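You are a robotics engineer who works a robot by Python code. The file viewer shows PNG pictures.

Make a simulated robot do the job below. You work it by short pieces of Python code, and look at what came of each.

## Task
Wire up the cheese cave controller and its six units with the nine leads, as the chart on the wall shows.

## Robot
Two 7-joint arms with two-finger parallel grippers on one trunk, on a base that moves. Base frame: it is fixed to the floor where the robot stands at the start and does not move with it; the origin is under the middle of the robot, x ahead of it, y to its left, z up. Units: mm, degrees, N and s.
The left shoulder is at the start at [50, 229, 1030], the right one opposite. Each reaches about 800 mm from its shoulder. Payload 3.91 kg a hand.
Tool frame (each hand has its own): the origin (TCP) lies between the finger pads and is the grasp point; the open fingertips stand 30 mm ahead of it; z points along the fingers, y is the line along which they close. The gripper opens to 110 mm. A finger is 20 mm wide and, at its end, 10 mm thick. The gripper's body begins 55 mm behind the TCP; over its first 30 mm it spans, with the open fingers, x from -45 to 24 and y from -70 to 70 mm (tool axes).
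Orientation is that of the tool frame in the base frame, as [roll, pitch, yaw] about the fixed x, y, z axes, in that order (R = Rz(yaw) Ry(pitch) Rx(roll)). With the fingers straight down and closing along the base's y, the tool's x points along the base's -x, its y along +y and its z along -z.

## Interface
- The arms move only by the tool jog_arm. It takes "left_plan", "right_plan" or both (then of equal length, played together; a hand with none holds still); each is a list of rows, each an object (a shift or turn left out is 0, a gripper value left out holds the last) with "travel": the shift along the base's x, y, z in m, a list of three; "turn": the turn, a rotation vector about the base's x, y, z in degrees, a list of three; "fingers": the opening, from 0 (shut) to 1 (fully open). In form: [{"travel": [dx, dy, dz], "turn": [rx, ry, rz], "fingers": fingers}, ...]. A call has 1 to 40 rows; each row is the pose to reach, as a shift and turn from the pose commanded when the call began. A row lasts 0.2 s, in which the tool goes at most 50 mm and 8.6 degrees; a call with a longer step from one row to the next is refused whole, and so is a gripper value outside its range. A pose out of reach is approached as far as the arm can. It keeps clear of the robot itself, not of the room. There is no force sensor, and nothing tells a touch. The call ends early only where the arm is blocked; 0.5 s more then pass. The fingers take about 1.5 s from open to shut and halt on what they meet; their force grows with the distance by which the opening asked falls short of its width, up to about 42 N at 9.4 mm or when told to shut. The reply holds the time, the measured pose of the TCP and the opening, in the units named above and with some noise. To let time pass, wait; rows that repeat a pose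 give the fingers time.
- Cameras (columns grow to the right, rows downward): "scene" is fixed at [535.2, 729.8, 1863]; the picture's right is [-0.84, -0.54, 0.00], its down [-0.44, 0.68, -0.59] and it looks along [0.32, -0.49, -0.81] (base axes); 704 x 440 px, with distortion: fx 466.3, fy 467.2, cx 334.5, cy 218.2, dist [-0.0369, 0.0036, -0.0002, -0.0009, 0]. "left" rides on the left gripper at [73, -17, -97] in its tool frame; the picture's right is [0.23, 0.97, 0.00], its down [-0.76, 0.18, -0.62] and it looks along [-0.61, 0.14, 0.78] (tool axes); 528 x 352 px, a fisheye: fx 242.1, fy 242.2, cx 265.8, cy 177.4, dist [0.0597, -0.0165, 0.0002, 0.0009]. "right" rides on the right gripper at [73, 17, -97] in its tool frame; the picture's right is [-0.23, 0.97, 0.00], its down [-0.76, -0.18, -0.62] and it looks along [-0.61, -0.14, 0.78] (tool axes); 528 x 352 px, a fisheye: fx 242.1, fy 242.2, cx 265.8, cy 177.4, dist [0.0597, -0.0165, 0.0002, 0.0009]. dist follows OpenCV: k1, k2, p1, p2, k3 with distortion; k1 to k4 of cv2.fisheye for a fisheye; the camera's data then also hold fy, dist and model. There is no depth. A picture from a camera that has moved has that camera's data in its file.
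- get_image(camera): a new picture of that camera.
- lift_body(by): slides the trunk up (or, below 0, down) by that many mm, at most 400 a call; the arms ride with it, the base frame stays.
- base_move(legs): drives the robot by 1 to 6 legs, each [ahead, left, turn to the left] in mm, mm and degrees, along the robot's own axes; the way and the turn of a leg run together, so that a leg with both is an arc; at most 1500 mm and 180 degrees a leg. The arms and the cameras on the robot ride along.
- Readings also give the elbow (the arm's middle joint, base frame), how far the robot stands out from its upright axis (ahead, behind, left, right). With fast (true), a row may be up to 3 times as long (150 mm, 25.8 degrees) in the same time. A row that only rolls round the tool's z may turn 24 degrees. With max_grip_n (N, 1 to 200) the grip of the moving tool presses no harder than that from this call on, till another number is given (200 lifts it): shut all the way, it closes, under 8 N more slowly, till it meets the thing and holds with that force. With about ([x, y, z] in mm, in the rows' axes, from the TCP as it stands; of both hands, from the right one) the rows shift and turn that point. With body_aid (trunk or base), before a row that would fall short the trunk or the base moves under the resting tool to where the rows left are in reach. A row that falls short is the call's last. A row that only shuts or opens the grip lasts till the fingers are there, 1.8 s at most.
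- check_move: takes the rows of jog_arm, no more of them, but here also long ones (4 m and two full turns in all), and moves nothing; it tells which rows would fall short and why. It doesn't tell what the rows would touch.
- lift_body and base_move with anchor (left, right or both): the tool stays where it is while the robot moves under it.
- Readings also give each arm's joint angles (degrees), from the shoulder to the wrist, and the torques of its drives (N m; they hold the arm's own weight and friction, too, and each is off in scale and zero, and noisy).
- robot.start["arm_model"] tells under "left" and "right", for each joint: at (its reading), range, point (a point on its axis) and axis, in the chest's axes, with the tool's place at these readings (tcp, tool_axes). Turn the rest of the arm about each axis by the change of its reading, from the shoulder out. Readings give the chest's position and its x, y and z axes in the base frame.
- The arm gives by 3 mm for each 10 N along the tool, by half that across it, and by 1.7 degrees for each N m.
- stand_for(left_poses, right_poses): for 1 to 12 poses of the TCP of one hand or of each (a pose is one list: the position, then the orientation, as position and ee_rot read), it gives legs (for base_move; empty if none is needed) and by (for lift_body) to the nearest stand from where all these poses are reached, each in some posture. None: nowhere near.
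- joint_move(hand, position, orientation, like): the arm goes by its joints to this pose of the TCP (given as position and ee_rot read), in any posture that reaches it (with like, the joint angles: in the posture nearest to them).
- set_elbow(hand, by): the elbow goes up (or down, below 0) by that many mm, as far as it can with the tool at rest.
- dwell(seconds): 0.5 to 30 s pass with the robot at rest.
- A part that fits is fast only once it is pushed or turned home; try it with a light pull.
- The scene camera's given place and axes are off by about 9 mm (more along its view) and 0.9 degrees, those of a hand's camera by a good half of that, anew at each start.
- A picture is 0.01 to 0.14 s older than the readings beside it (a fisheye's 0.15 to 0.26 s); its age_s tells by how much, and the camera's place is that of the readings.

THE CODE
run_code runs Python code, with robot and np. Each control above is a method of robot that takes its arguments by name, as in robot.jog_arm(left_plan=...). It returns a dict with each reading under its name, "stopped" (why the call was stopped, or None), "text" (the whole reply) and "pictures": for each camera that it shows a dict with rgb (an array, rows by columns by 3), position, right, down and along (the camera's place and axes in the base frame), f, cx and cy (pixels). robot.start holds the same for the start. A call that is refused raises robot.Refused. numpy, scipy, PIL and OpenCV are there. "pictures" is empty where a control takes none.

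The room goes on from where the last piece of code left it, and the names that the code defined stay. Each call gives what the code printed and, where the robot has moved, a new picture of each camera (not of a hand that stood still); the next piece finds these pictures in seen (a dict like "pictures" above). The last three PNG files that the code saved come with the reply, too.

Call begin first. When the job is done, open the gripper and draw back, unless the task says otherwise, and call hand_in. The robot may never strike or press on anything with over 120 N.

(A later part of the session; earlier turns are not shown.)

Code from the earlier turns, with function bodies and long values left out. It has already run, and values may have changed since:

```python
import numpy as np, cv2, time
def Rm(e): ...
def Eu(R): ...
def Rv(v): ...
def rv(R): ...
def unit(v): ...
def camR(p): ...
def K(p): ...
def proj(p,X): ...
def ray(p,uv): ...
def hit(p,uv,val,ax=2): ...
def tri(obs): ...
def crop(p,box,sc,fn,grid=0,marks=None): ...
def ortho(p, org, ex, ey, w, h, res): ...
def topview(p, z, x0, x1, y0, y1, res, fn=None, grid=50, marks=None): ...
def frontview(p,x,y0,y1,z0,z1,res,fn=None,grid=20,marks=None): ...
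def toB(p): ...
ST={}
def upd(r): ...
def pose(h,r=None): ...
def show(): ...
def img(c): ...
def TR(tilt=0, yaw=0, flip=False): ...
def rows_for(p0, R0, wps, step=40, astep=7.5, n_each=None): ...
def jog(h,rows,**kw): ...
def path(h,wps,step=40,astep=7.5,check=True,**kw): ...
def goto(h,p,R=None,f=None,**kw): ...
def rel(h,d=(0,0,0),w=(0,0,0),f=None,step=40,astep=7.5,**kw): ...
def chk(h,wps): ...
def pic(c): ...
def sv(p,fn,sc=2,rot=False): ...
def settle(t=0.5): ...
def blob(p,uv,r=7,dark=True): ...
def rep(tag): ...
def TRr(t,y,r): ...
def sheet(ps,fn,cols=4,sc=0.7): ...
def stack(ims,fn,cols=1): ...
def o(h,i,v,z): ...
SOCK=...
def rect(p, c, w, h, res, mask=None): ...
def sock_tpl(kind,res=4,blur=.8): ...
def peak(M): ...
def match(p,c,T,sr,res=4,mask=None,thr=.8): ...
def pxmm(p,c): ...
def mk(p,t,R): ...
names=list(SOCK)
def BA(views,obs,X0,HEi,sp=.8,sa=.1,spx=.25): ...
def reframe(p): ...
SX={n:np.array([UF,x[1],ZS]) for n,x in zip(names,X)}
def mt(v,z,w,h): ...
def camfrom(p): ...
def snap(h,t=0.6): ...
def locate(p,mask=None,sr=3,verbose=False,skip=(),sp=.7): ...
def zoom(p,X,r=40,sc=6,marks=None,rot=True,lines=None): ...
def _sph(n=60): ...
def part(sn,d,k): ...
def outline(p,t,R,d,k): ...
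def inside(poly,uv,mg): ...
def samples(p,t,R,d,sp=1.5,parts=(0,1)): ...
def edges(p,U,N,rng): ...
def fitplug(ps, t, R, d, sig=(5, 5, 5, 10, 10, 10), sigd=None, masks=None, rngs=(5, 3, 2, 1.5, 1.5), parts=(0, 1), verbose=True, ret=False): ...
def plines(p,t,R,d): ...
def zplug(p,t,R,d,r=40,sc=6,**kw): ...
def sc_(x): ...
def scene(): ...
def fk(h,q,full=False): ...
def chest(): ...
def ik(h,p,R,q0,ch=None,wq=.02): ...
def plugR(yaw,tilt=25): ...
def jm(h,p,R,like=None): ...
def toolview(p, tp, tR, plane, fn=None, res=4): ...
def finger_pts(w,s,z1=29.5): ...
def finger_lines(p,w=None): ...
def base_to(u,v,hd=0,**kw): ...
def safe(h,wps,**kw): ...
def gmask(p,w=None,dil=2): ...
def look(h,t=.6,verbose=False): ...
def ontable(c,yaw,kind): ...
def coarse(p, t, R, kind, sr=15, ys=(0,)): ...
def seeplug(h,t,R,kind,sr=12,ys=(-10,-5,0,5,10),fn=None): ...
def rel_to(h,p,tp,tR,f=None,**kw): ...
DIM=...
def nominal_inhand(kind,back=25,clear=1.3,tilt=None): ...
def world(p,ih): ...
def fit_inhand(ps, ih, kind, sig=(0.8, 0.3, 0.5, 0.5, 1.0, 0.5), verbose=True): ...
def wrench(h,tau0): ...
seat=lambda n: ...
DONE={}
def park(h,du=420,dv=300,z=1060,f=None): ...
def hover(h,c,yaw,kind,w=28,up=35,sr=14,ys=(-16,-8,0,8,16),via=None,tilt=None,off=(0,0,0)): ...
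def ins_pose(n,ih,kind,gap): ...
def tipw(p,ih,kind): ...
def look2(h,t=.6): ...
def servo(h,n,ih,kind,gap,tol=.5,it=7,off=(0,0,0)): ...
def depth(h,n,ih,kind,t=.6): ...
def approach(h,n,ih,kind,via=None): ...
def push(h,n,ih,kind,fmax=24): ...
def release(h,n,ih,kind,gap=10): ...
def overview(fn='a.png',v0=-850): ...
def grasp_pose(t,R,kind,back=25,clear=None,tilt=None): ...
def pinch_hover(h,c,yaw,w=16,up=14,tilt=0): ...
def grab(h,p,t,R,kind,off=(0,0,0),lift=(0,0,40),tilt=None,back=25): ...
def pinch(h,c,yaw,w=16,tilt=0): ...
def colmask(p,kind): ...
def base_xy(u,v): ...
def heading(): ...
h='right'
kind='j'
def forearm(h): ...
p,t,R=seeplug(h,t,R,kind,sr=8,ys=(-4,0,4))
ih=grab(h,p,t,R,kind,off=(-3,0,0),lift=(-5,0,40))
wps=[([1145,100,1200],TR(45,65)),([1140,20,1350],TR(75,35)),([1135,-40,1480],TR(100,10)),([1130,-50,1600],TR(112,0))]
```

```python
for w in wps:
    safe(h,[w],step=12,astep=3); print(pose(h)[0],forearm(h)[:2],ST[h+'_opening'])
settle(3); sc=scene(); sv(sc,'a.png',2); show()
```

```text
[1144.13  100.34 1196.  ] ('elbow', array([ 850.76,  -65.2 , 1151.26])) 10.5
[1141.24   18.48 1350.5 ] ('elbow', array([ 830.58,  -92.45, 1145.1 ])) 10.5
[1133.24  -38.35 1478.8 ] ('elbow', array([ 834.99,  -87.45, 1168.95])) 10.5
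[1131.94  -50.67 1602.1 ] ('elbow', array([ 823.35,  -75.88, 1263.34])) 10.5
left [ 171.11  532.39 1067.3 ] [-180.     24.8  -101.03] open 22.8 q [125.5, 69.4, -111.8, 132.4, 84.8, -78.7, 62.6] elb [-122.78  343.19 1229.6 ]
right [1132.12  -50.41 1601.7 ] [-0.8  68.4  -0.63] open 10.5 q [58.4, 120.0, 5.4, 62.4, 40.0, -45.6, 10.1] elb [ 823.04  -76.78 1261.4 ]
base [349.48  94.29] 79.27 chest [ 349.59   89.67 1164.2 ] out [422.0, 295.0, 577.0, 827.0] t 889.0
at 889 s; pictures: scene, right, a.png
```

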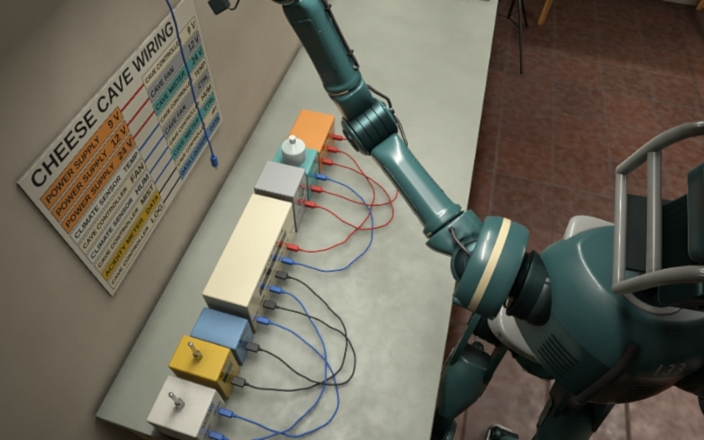

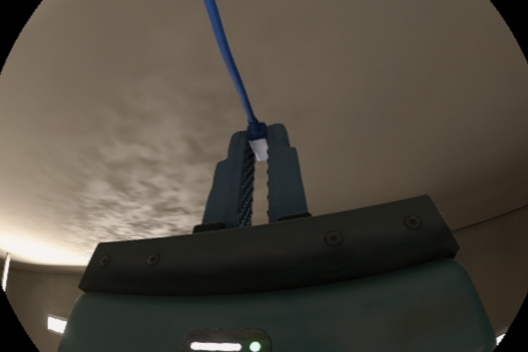

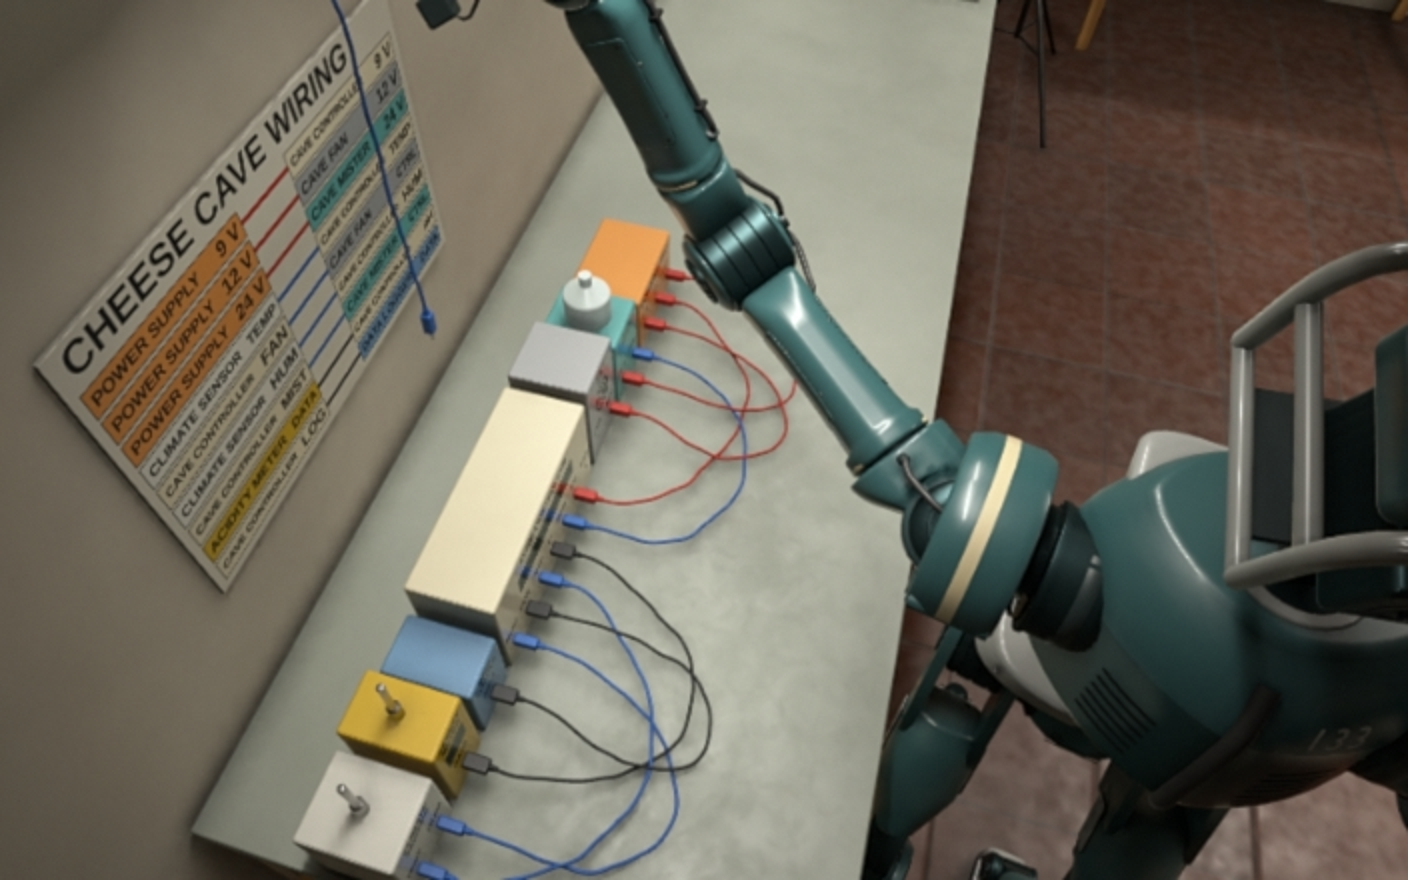

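```python
wps=[([1000,110,1600],TR(110,25)),([860,340,1560],TR(105,60))]
print(chk(h,wps)['text'])
for w in wps: safe(h,[w],step=10,astep=3)
base_xy(310,90); settle(2)
upd(robot.base_move(legs=[[0,0,-heading()/2]])); upd(robot.base_move(legs=[[0,0,-heading()]])); settle(4); show()
```

```text
every row is in reach
chest [ 311.7    90.08 1163.1 ] 79.07835096546562
left [ 713.93  347.   1068.4 ] [180.    24.8  179.47] open 22.8 q [125.5, 69.4, -111.8, 132.4, 84.8, -78.7, 62.6] elb [ 474.96  604.45 1232.5 ]
right [ 650.34 -363.44 1561.4 ] [  0.5   75.5  -18.93] open 10.5 q [32.8, 118.1, 23.6, 105.0, 66.6, -52.4, 48.6] elb [ 289.25 -408.52 1304.7 ]
base [312.55  90.87] -0.43 chest [ 311.89   90.02 1163.1 ] out [422.0, 295.0, 577.0, 570.0] t 912.0
at 912 s; pictures: scene, right, left
```

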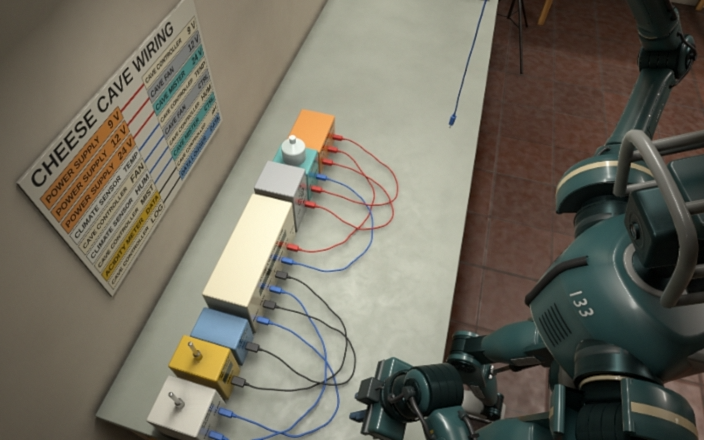

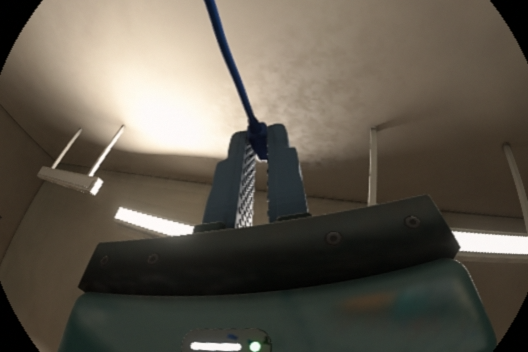

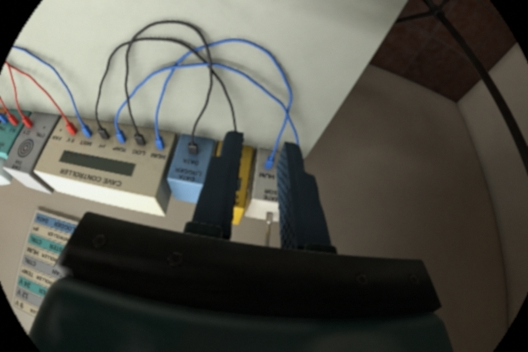

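```python
wps=[([650,-370,1400],TR(95,0)),([660,-320,1320],TR(80,20)),([670,-200,1190],TR(55,45)),([700,-80,1060],TR(35,45))]
print(chk(h,wps)['text'])
for w in wps: safe(h,[w],step=10,astep=3); print(pose(h)[0],ST[h+'_joint angles'])
overview('a.png')
```

```text
every row is in reach
[ 649.22 -369.78 1399.2 ] [47.4, 63.4, 36.0, 121.1, 67.5, -86.9, 13.8]
[ 660.23 -319.45 1319.6 ] [41.9, 56.3, 39.8, 121.0, 86.3, -97.6, 6.9]
[ 668.65 -201.09 1191.4 ] [28.8, 57.8, 24.9, 129.8, 100.9, -95.7, 2.1]
[ 701.57  -79.75 1059.6 ] [45.7, 48.7, -25.2, 134.9, 74.6, -96.5, 18.6]
at 927 s; pictures: scene, right, a.png
```

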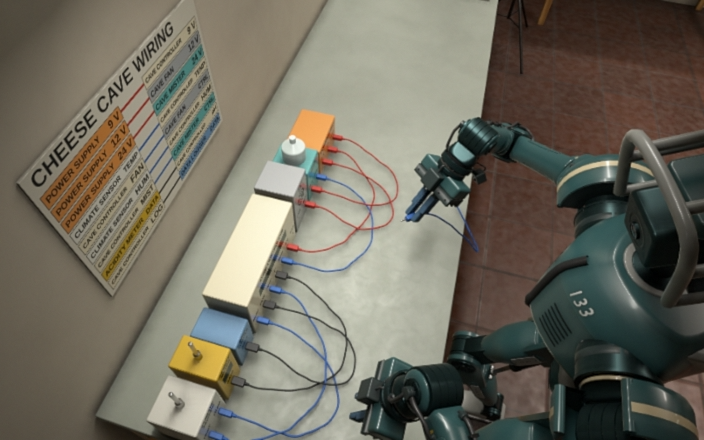

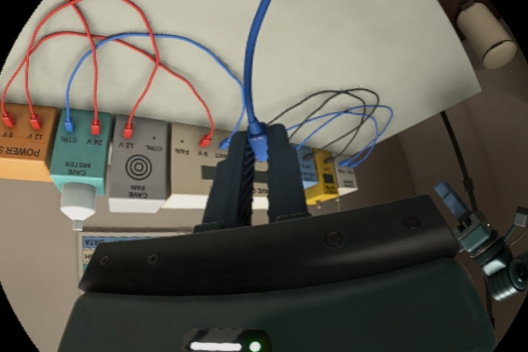

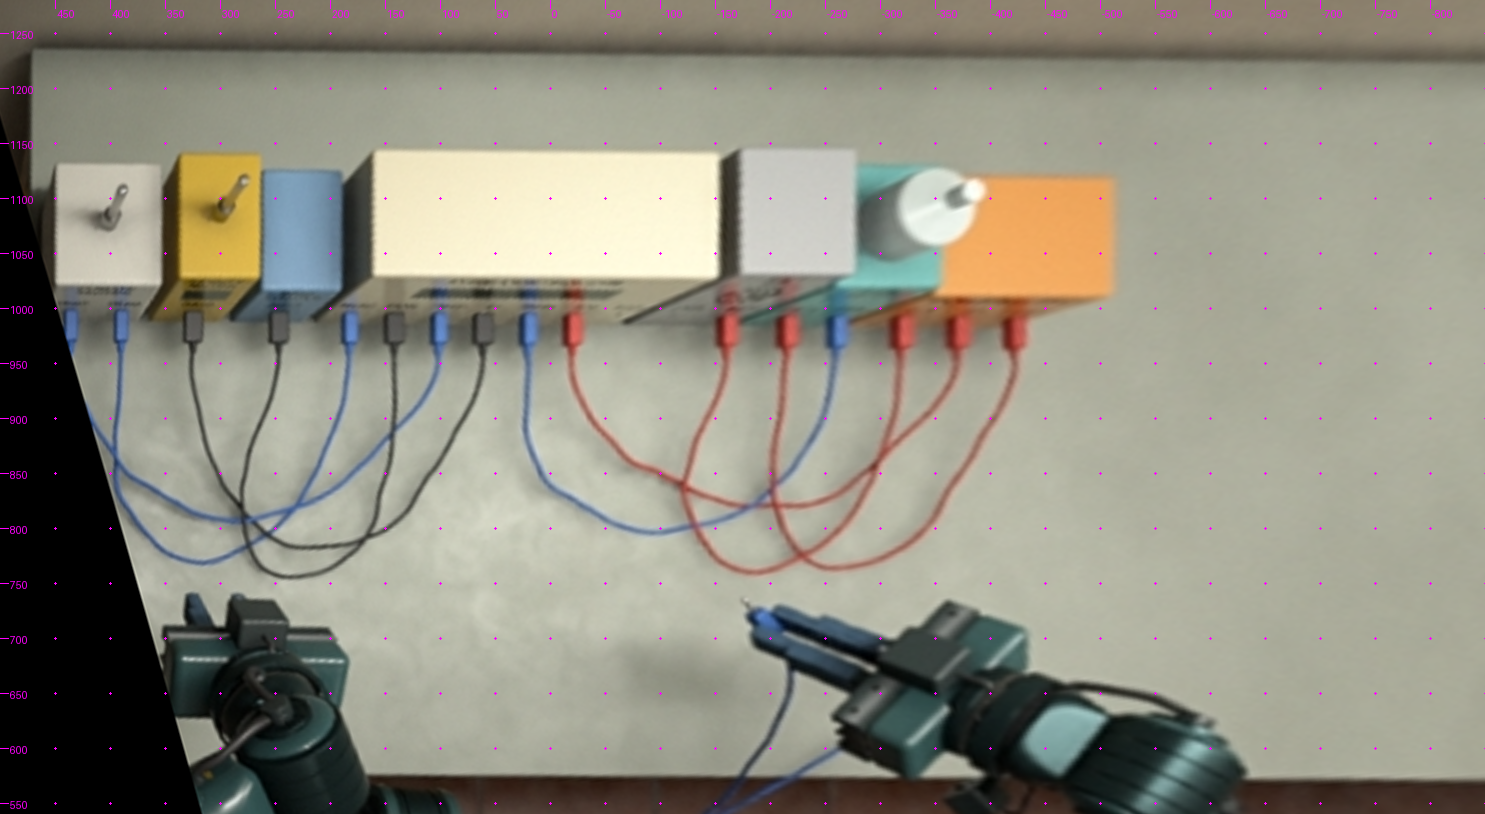

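```python
safe(h,[([850,-30,1020],TR(25,15))],step=12,astep=3); settle(); sc=overview('a.png'); show()
```

```text
left [ 713.93  347.   1068.4 ] [180.    24.8  179.47] open 22.8 q [125.4, 69.4, -111.9, 132.4, 84.7, -78.6, 62.7] elb [ 470.85  598.56 1231.6 ]
right [ 850.03  -31.63 1018.8 ] [-179.9    25.1  -164.83] open 10.5 q [61.1, 25.1, -45.8, 100.1, 48.6, -102.5, 35.3] elb [ 618.26 -256.83 1037.3 ]
base [312.55  90.87] -0.43 chest [ 311.48   90.04 1164.5 ] out [564.0, 295.0, 577.0, 418.0] t 930.8
at 931 s; pictures: scene, right, a.png
```

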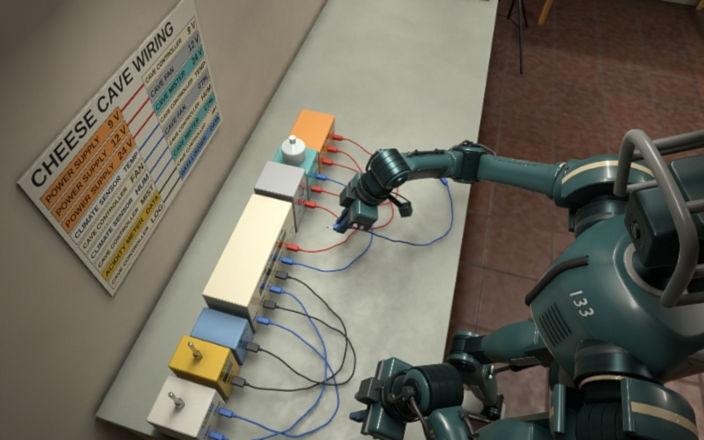

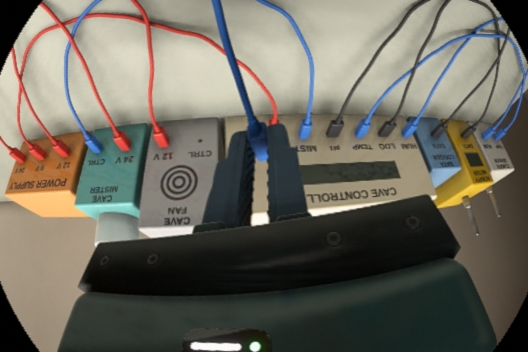

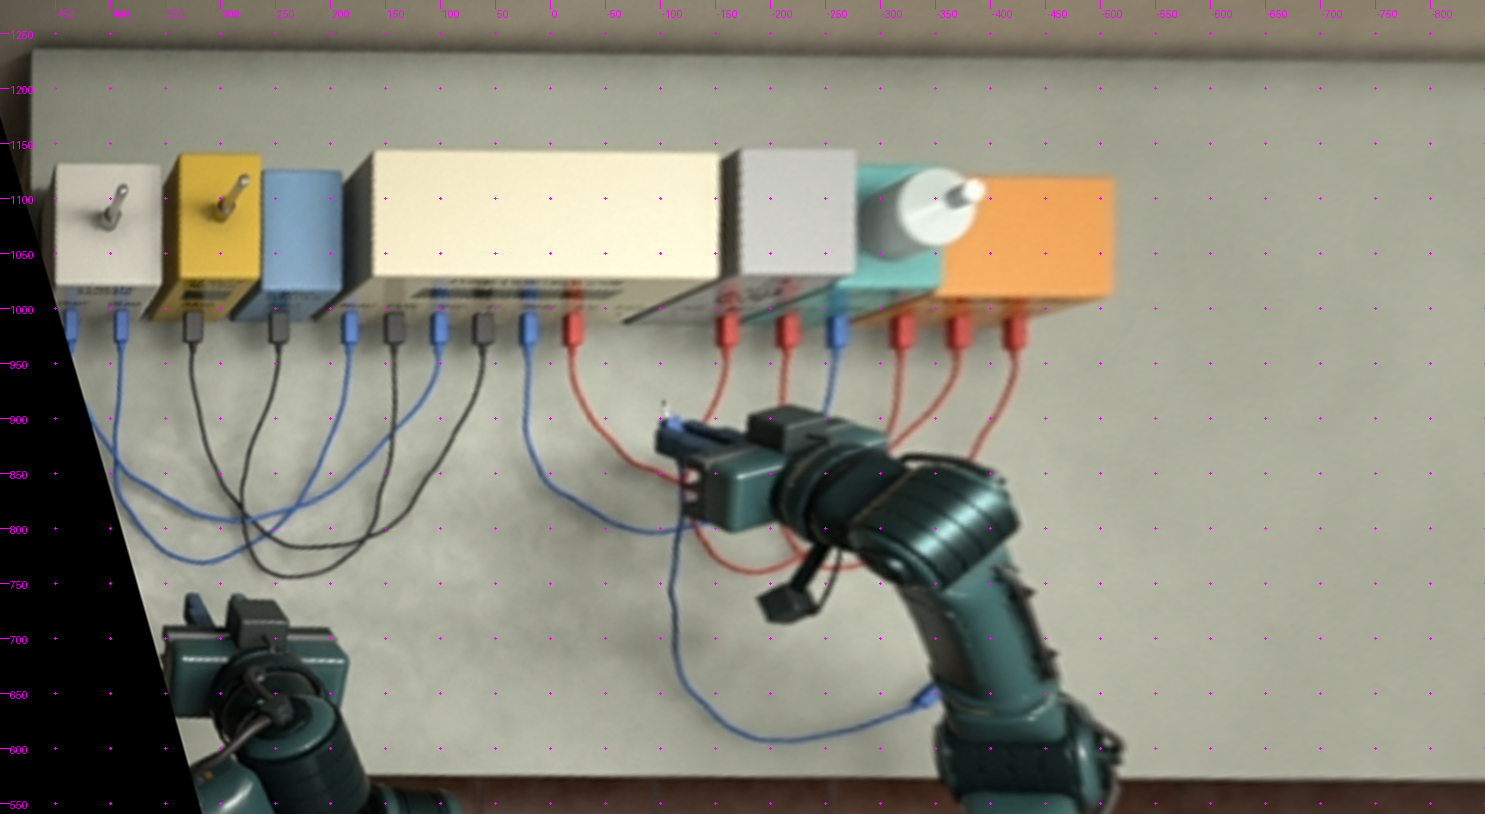

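```python
upd(robot.set_elbow(hand='right',by=130)); upd(robot.lift_body(by=30)); base_to(360,90)
n='cFAN'
ih2=approach(h,n,ih,kind); show()
```

```text
chest [ 361.78   88.62 1193.1 ]
in hand shift [ 0.04 -0.03  0.07] turn [0.   0.05 0.  ]
left [ 764.35  346.69 1097.8 ] [-179.9    24.7   179.57] open 22.8 q [125.2, 69.4, -111.9, 132.4, 84.6, -78.5, 62.7] elb [ 521.67  603.55 1261.5 ]
right [928.82 -38.62 928.8 ] [179.7   24.6  179.97] open 10.5 q [78.2, 31.1, -90.3, 89.5, 58.0, -71.2, 63.5] elb [ 681.27 -284.75 1137.5 ]
base [359.04  89.94] -0.13 chest [ 360.98   89.79 1195.9 ] out [591.0, 295.0, 577.0, 433.0] t 937.1
at 937 s; pictures: scene, right, left, c.png
```

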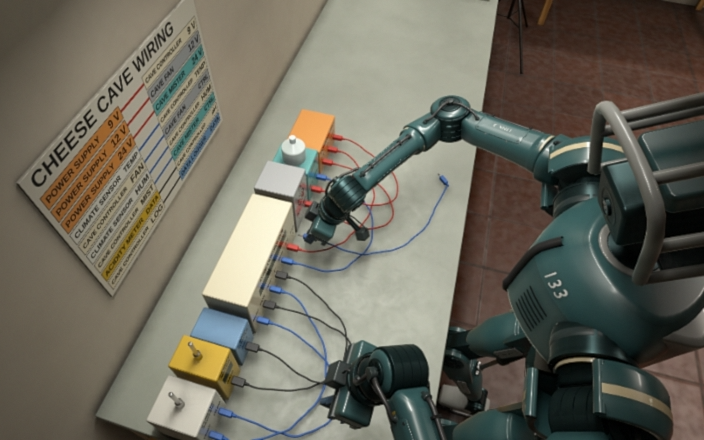

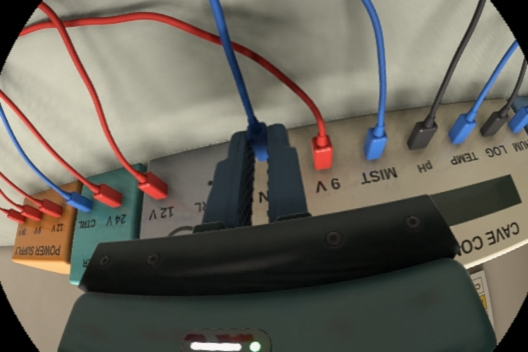

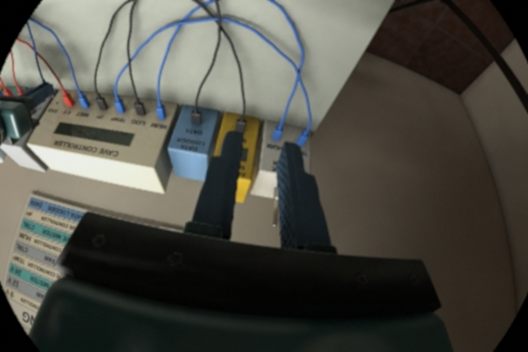

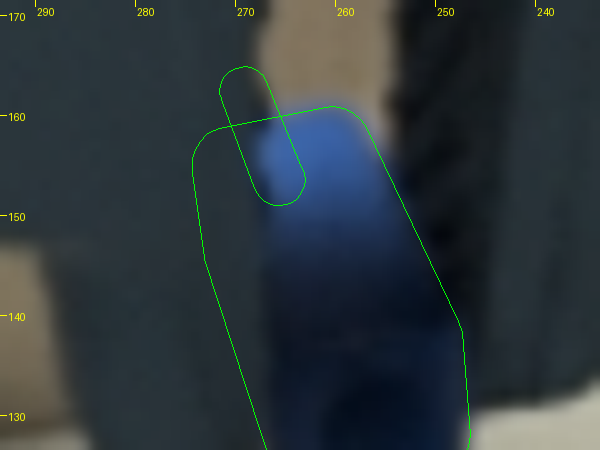

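```python
home,e=push(h,n,ih2,kind); print(home,e)
if home and release(h,n,ih2,kind):
    park(h,dv=380); base_to(310,-300); overview('b.png')
```

```text
servo [10.57 -1.14 -1.14] [ 0.02 -0.01  0.09] n 14
 servo [0.91 0.84 0.78] [ 0.01 -0.02  0.07] n 14
 servo [ 1.25 -0.07 -0.08] [-0.   -0.1   0.04] n 14
 servo [-0.32 -0.15  0.15] [ 0.01 -0.02  0.06] n 14
 cmd 2.3 tip [ 1.77  0.59 -0.93] n 14 F [-0.55 -0.02  0.2 ]
 cmd 5.3 tip [ 4.81 -0.11 -0.32] n 17 F [ 3.89  1.79 -0.65]
 cmd 8.3 tip [ 7.31 -0.16 -0.32] n 16 F [ 3.64  0.83 -2.09]
 cmd 11.3 tip [ 9.   -0.16 -0.27] n 17 F [ 5.92 -0.33  0.05]
 cmd 14.3 tip [10.12 -0.14 -0.33] n 17 F [10.48  1.78 -0.86]
 cmd 17.3 tip [12.93 -0.14 -0.3 ] n 15 F [ 8.58  1.65 -2.03]
 cmd 19.3 tip [14.65 -0.12 -0.34] n 14 F [11.04  1.94  0.45]
 cmd 21.3 tip [14.62 -0.13 -0.39] n 14 F [14.05  1.86  1.03]
True [14.62 -0.13 -0.39]
 pull test: moved -0.0 F [-2.73  0.3   0.71]
 seated cFAN [ 0.31 -0.3  -0.03] [-3.9   0.3  -0.01]
chest [ 308.83 -306.21 1197.  ]
at 964 s; pictures: scene, right, left, a.png, b.png
```

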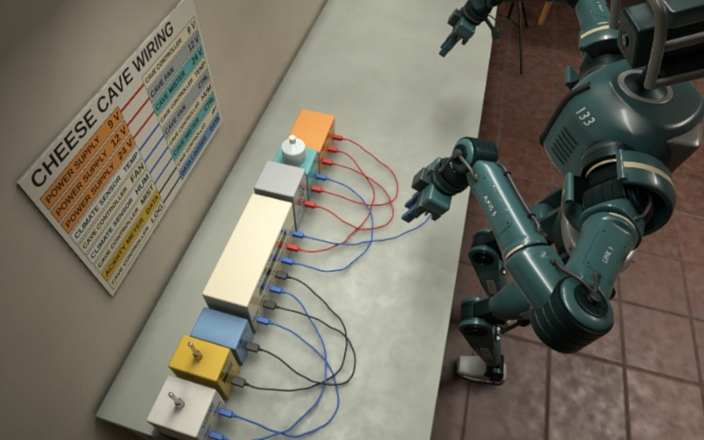

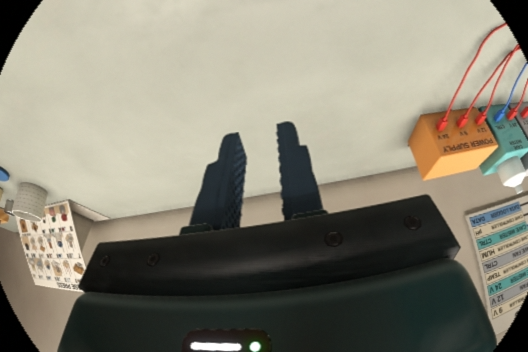

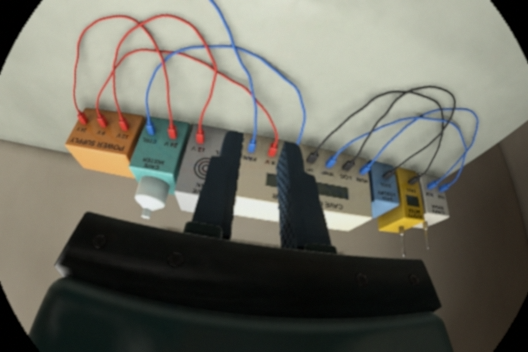

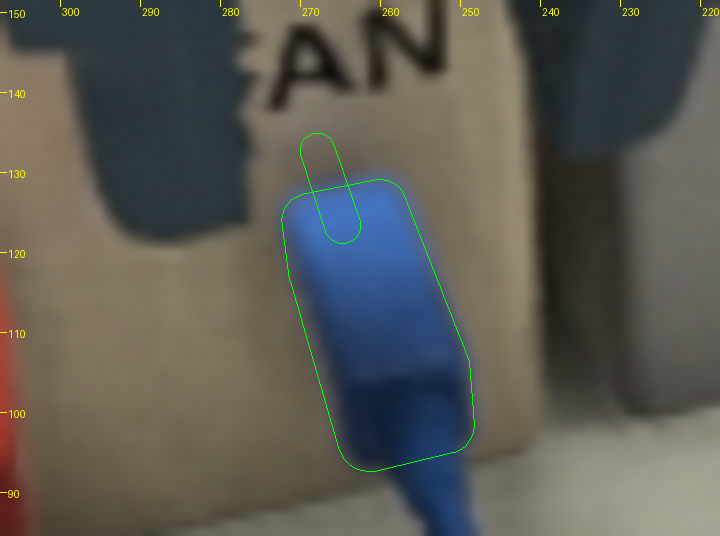

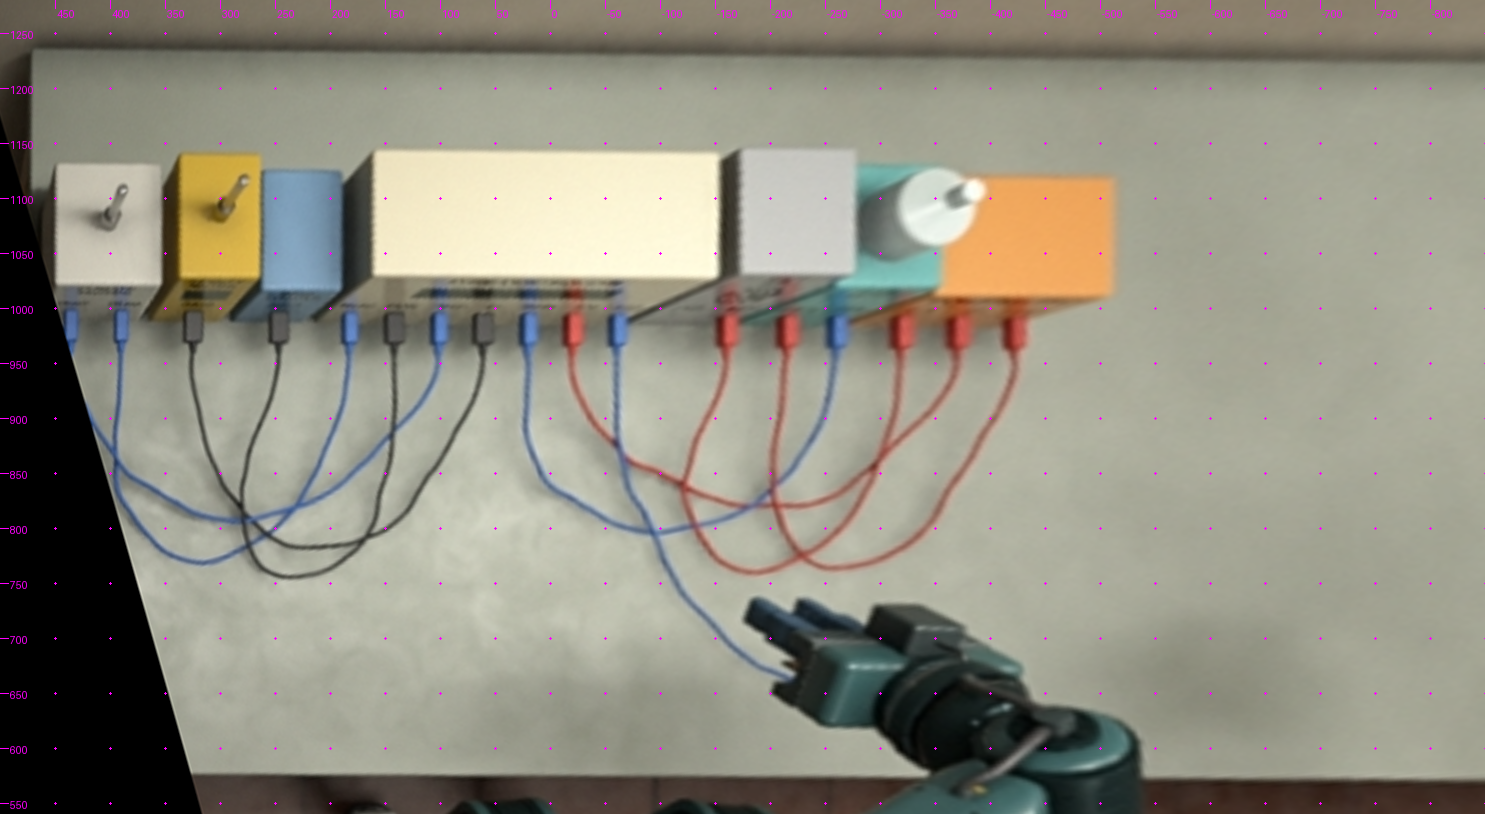

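```python
h='left'
safe(h,[([760,60,1080],TR(25,-20))]); sc=scene(); topview(sc,866,560,800,-450,-100,3,'a.png',grid=20)
```

```text
at 965 s; pictures: scene, left, a.png
```

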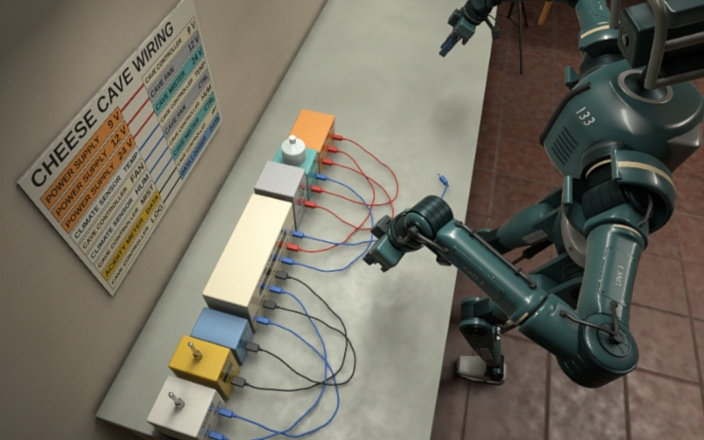

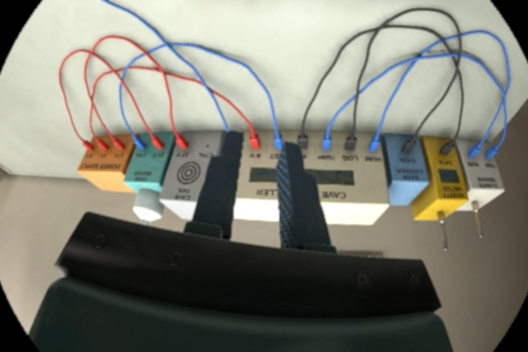

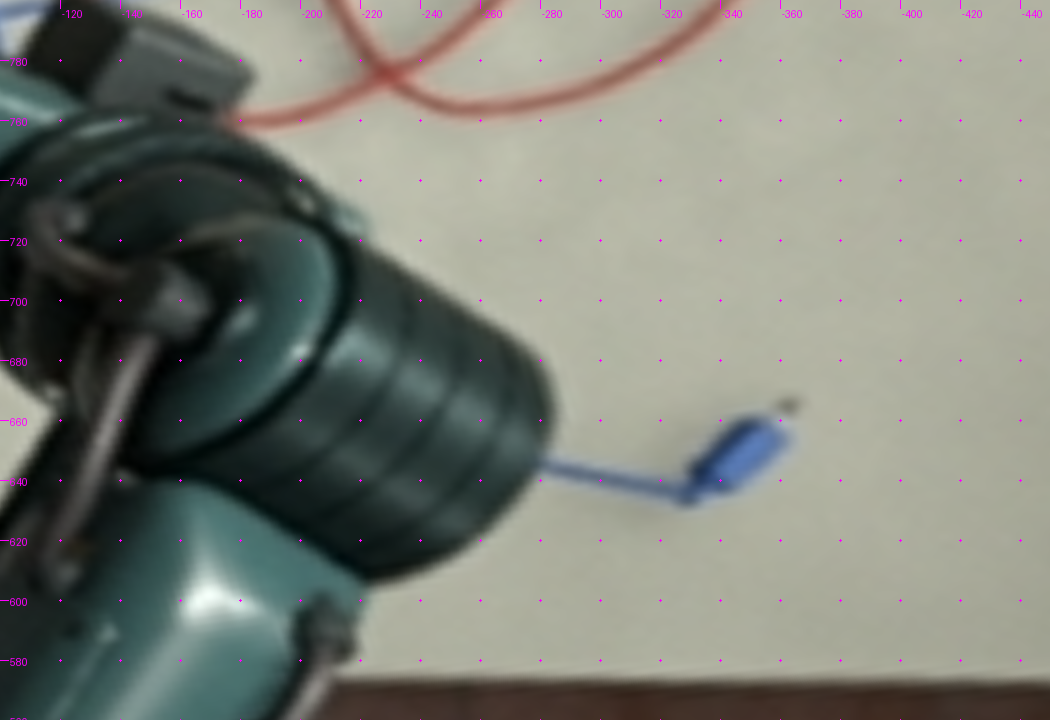

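```python
p,t,R=hover(h,[649,-347],-47,kind,w=32,via=[([700,-200,1050],TR(25,-45))],ys=(-15,-10,-5,0,5,10,15)); show()
```

```text
plug [ 660.02 -359.03  866.29] yaw -47.8 score 0.81 loc 0 tcp [ 636.15 -339.41  930.77]
left [ 635.45 -339.11  929.7 ] [179.9   25.2  132.87] open 31.8 q [96.2, 15.0, -115.8, 125.5, 53.8, -58.6, 77.0] elb [ 663.96  -16.1  1221.9 ]
right [ 723.45 -686.55 1063.4 ] [180.    24.9  179.47] open 21.6 q [86.3, 86.5, -78.7, 122.7, 79.0, -76.5, 37.3] elb [ 392.04 -842.23 1200.3 ]
base [ 305.79 -305.54] -0.63 chest [ 307.42 -306.74 1199.4 ] out [442.0, 295.0, 360.0, 599.0] t 968.9
at 969 s; pictures: scene, left, a.png
```

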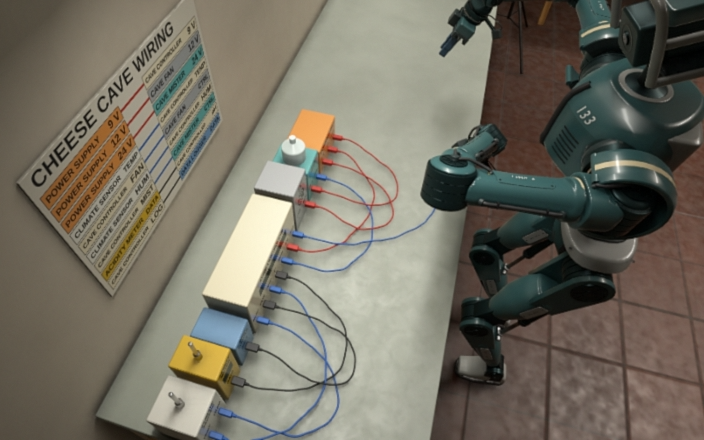

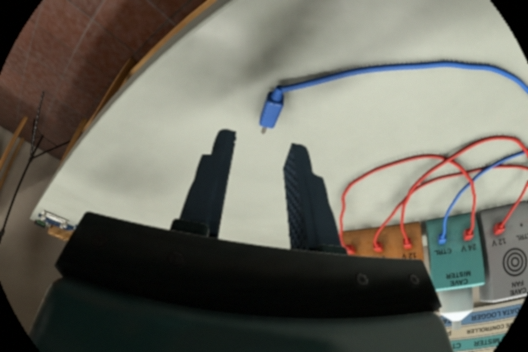

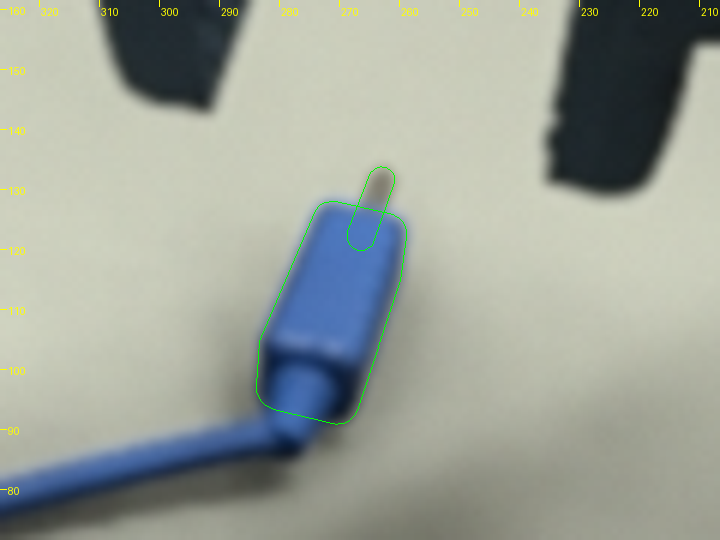

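```python
rel(h,f=27/110)
ih=grab(h,p,t,R,kind,lift=(5,10,40))
n='fCTRL'
ih2=approach(h,n,ih,kind,via=[([740,-240,1000],TR(25,-40)),([860,-120,1000],TR(25,-12))])
```

```text
plug [ 661.04 -358.39  866.29] yaw -47.7 score 0.81 loc 0 tcp [ 641.24 -337.13  909.04]
plug [ 661.41 -358.95  866.29] yaw -47.8 score 0.0 loc 0 tcp [ 641.43 -337.27  899.01]
plug [ 661.02 -358.44  866.29] yaw -47.5 score 0.0 loc 0 tcp [ 642.06 -337.24  891.96]
residual [ 0.03 -0.36  0.5 ] turn 0.4
opening 10.6
in hand shift [ 0.04  0.03 -0.03] turn [-0.01  0.14  0.  ]
in hand shift [ 0.09 -0.02  0.05] turn [0.   0.01 0.  ]
at 982 s; pictures: scene, left, b.png, c.png
```

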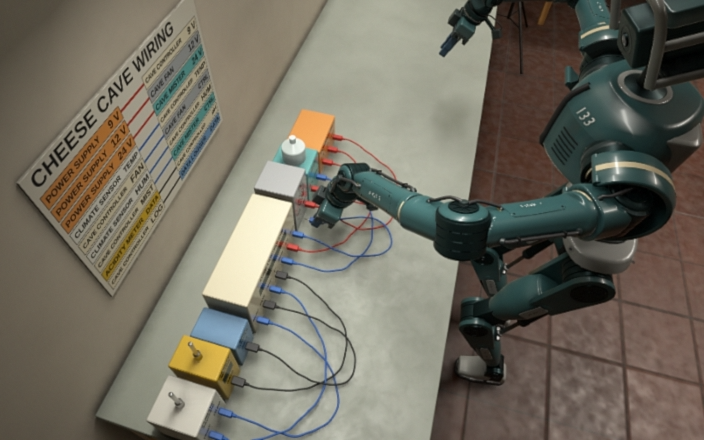

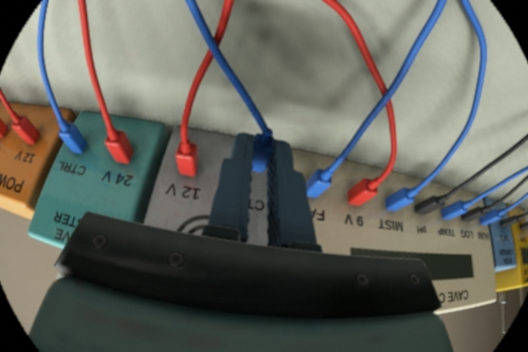

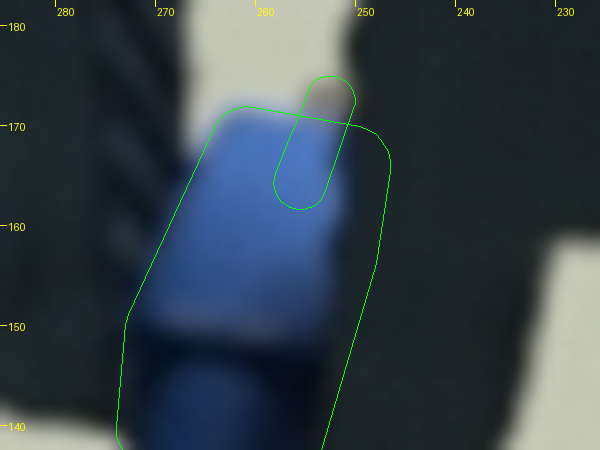

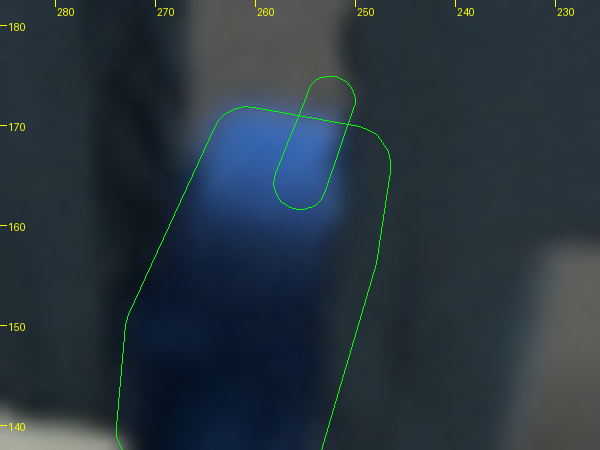

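```python
home,e=push(h,n,ih2,kind); print(home,e)
if home and release(h,n,ih2,kind):
    park(h,dv=400); print(len(DONE))
```

```text
servo [11.2  -1.19 -2.28] [ 0.12 -0.06  0.05] n 9
 servo [ 1.09 -0.44  0.52] [ 0.14 -0.09  0.07] n 14
 cmd 0.9 tip [ 1.39  0.59 -0.23] n 13 F [ 3.81  0.01 -1.82]
 cmd 3.9 tip [ 4.45 -0.06  0.34] n 12 F [ 4.76  0.87 -3.32]
 cmd 6.9 tip [ 7.23 -0.09  0.36] n 12 F [ 5.06  1.07 -3.65]
 cmd 9.9 tip [ 8.57 -0.08  0.35] n 12 F [ 9.12  1.25 -3.07]
 cmd 12.9 tip [ 9.82 -0.05  0.35] n 13 F [13.5   1.5  -3.68]
 cmd 15.9 tip [13.63 -0.09  0.3 ] n 12 F [10.44 -0.18 -3.05]
 cmd 17.9 tip [14.02 -0.12  0.27] n 12 F [15.65  0.24 -4.44]
 cmd 19.9 tip [14.   -0.12  0.23] n 13 F [18.69  1.25 -4.99]
 cmd 21.9 tip [13.97 -0.09  0.18] n 12 F [24.83  0.51 -5.94]
True [13.97 -0.09  0.18]
 pull test: moved -0.01 F [-4.5   0.5  -0.81]
 seated fCTRL [ 0.37  0.16 -0.04] [1.55 0.27 0.21]
18
at 1004 s; pictures: scene, left, a.png
```

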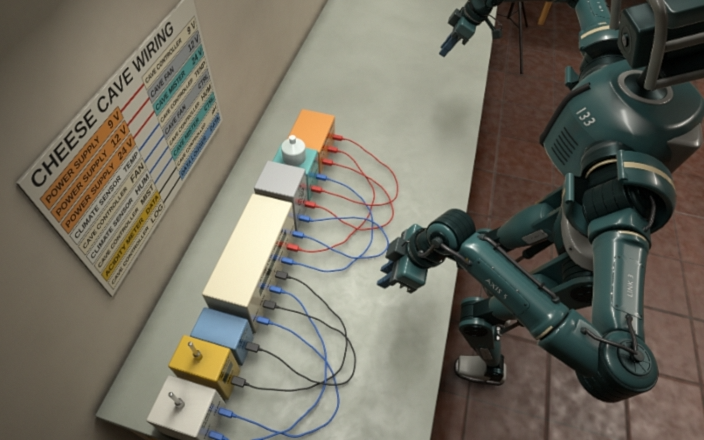

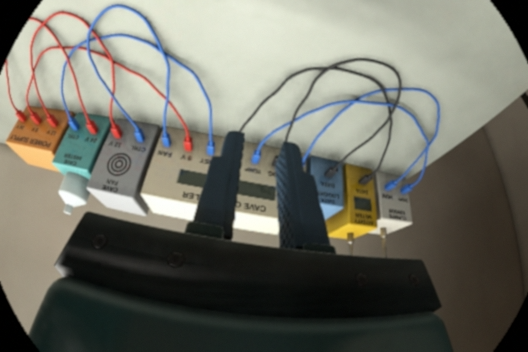

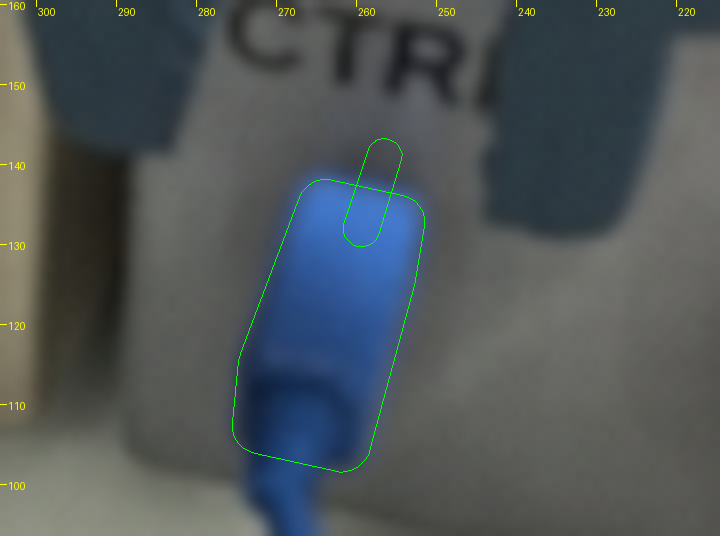

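```python
rel('left',f=1); settle(); V=[]
for v,yaw in ((-300,-15),(-200,0),(-100,10),(0,0),(100,10)):
    safe('left',[([890,v,985],TR(25,yaw))]); V.append(look2('left'))
park('left',dv=400); base_to(340,-20)
for v,yaw in ((200,0),(300,10),(400,0)):
    safe('left',[([890,v,985],TR(25,yaw))]); V.append(look2('left'))
ims=[]
for n in names:
    k=SOCK[n][1]; c=SX[n]-[14,0,0]
    ps=[p for p in V if abs(p['position'][1]-c[1])<150 and not gmask(p)[tuple(np.clip(proj(p,c)[0][::-1].astype(int),0,[351,527]))]]
    t,R,d=fitplug(ps,SX[n],np.eye(3),DIM[k],sig=(3,.3,.3,5,1,1),masks=[gmask(p) for p in ps],parts=(0,),rngs=(3,2,1.5),verbose=False)
    print(n,len(ps),t-SX[n]); p=min(ps,key=lambda p:abs(abs(p['position'][1]-c[1])-70)); ims.append(zoom(p,c+[10,0,6],30,4))
stack(ims,'a.png',6)
safe('left',[([820,100,1060],TR(25,0)),([900,-60,1230],TR(65,0))]); p=snap('left')
frontview(p,1228,-330,330,1030,1500,1.8,'b.png',grid=1000)
```

```text
chest [ 338.85  -20.21 1198.3 ]
sTEMP 1 [-0.25  0.04 -0.02]
sHUM 2 [-0.26 -0.22  0.08]
aDATA 3 [0.76 0.12 0.01]
dDATA 3 [0.41 0.24 0.1 ]
cHUM 3 [ 0.18 -0.02 -0.04]
cLOG 3 [ 0.36 -0.08  0.11]
cTEMP 2 [0.1  0.06 0.19]
cPH 3 [0.24 0.18 0.08]
cMIST 3 [ 0.23 -0.12  0.19]
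c9V 3 [ 0.18 -0.02  0.15]
cFAN 3 [ 0.05 -0.1   0.26]
fCTRL 1 [-0.29  0.35  0.06]
f12V 3 [-0.14  0.04  0.26]
m24V 3 [-0.17  0.02  0.24]
mCTRL 3 [-0.34 -0.04 -0.01]
p12V 1 [ 0.09  0.02 -0.09]
p9V 2 [ 0.42 -0.09 -0.11]
p24V 1 [ 0.2  -0.09  0.06]
at 1031 s; pictures: scene, right, left, a.png, b.png
```

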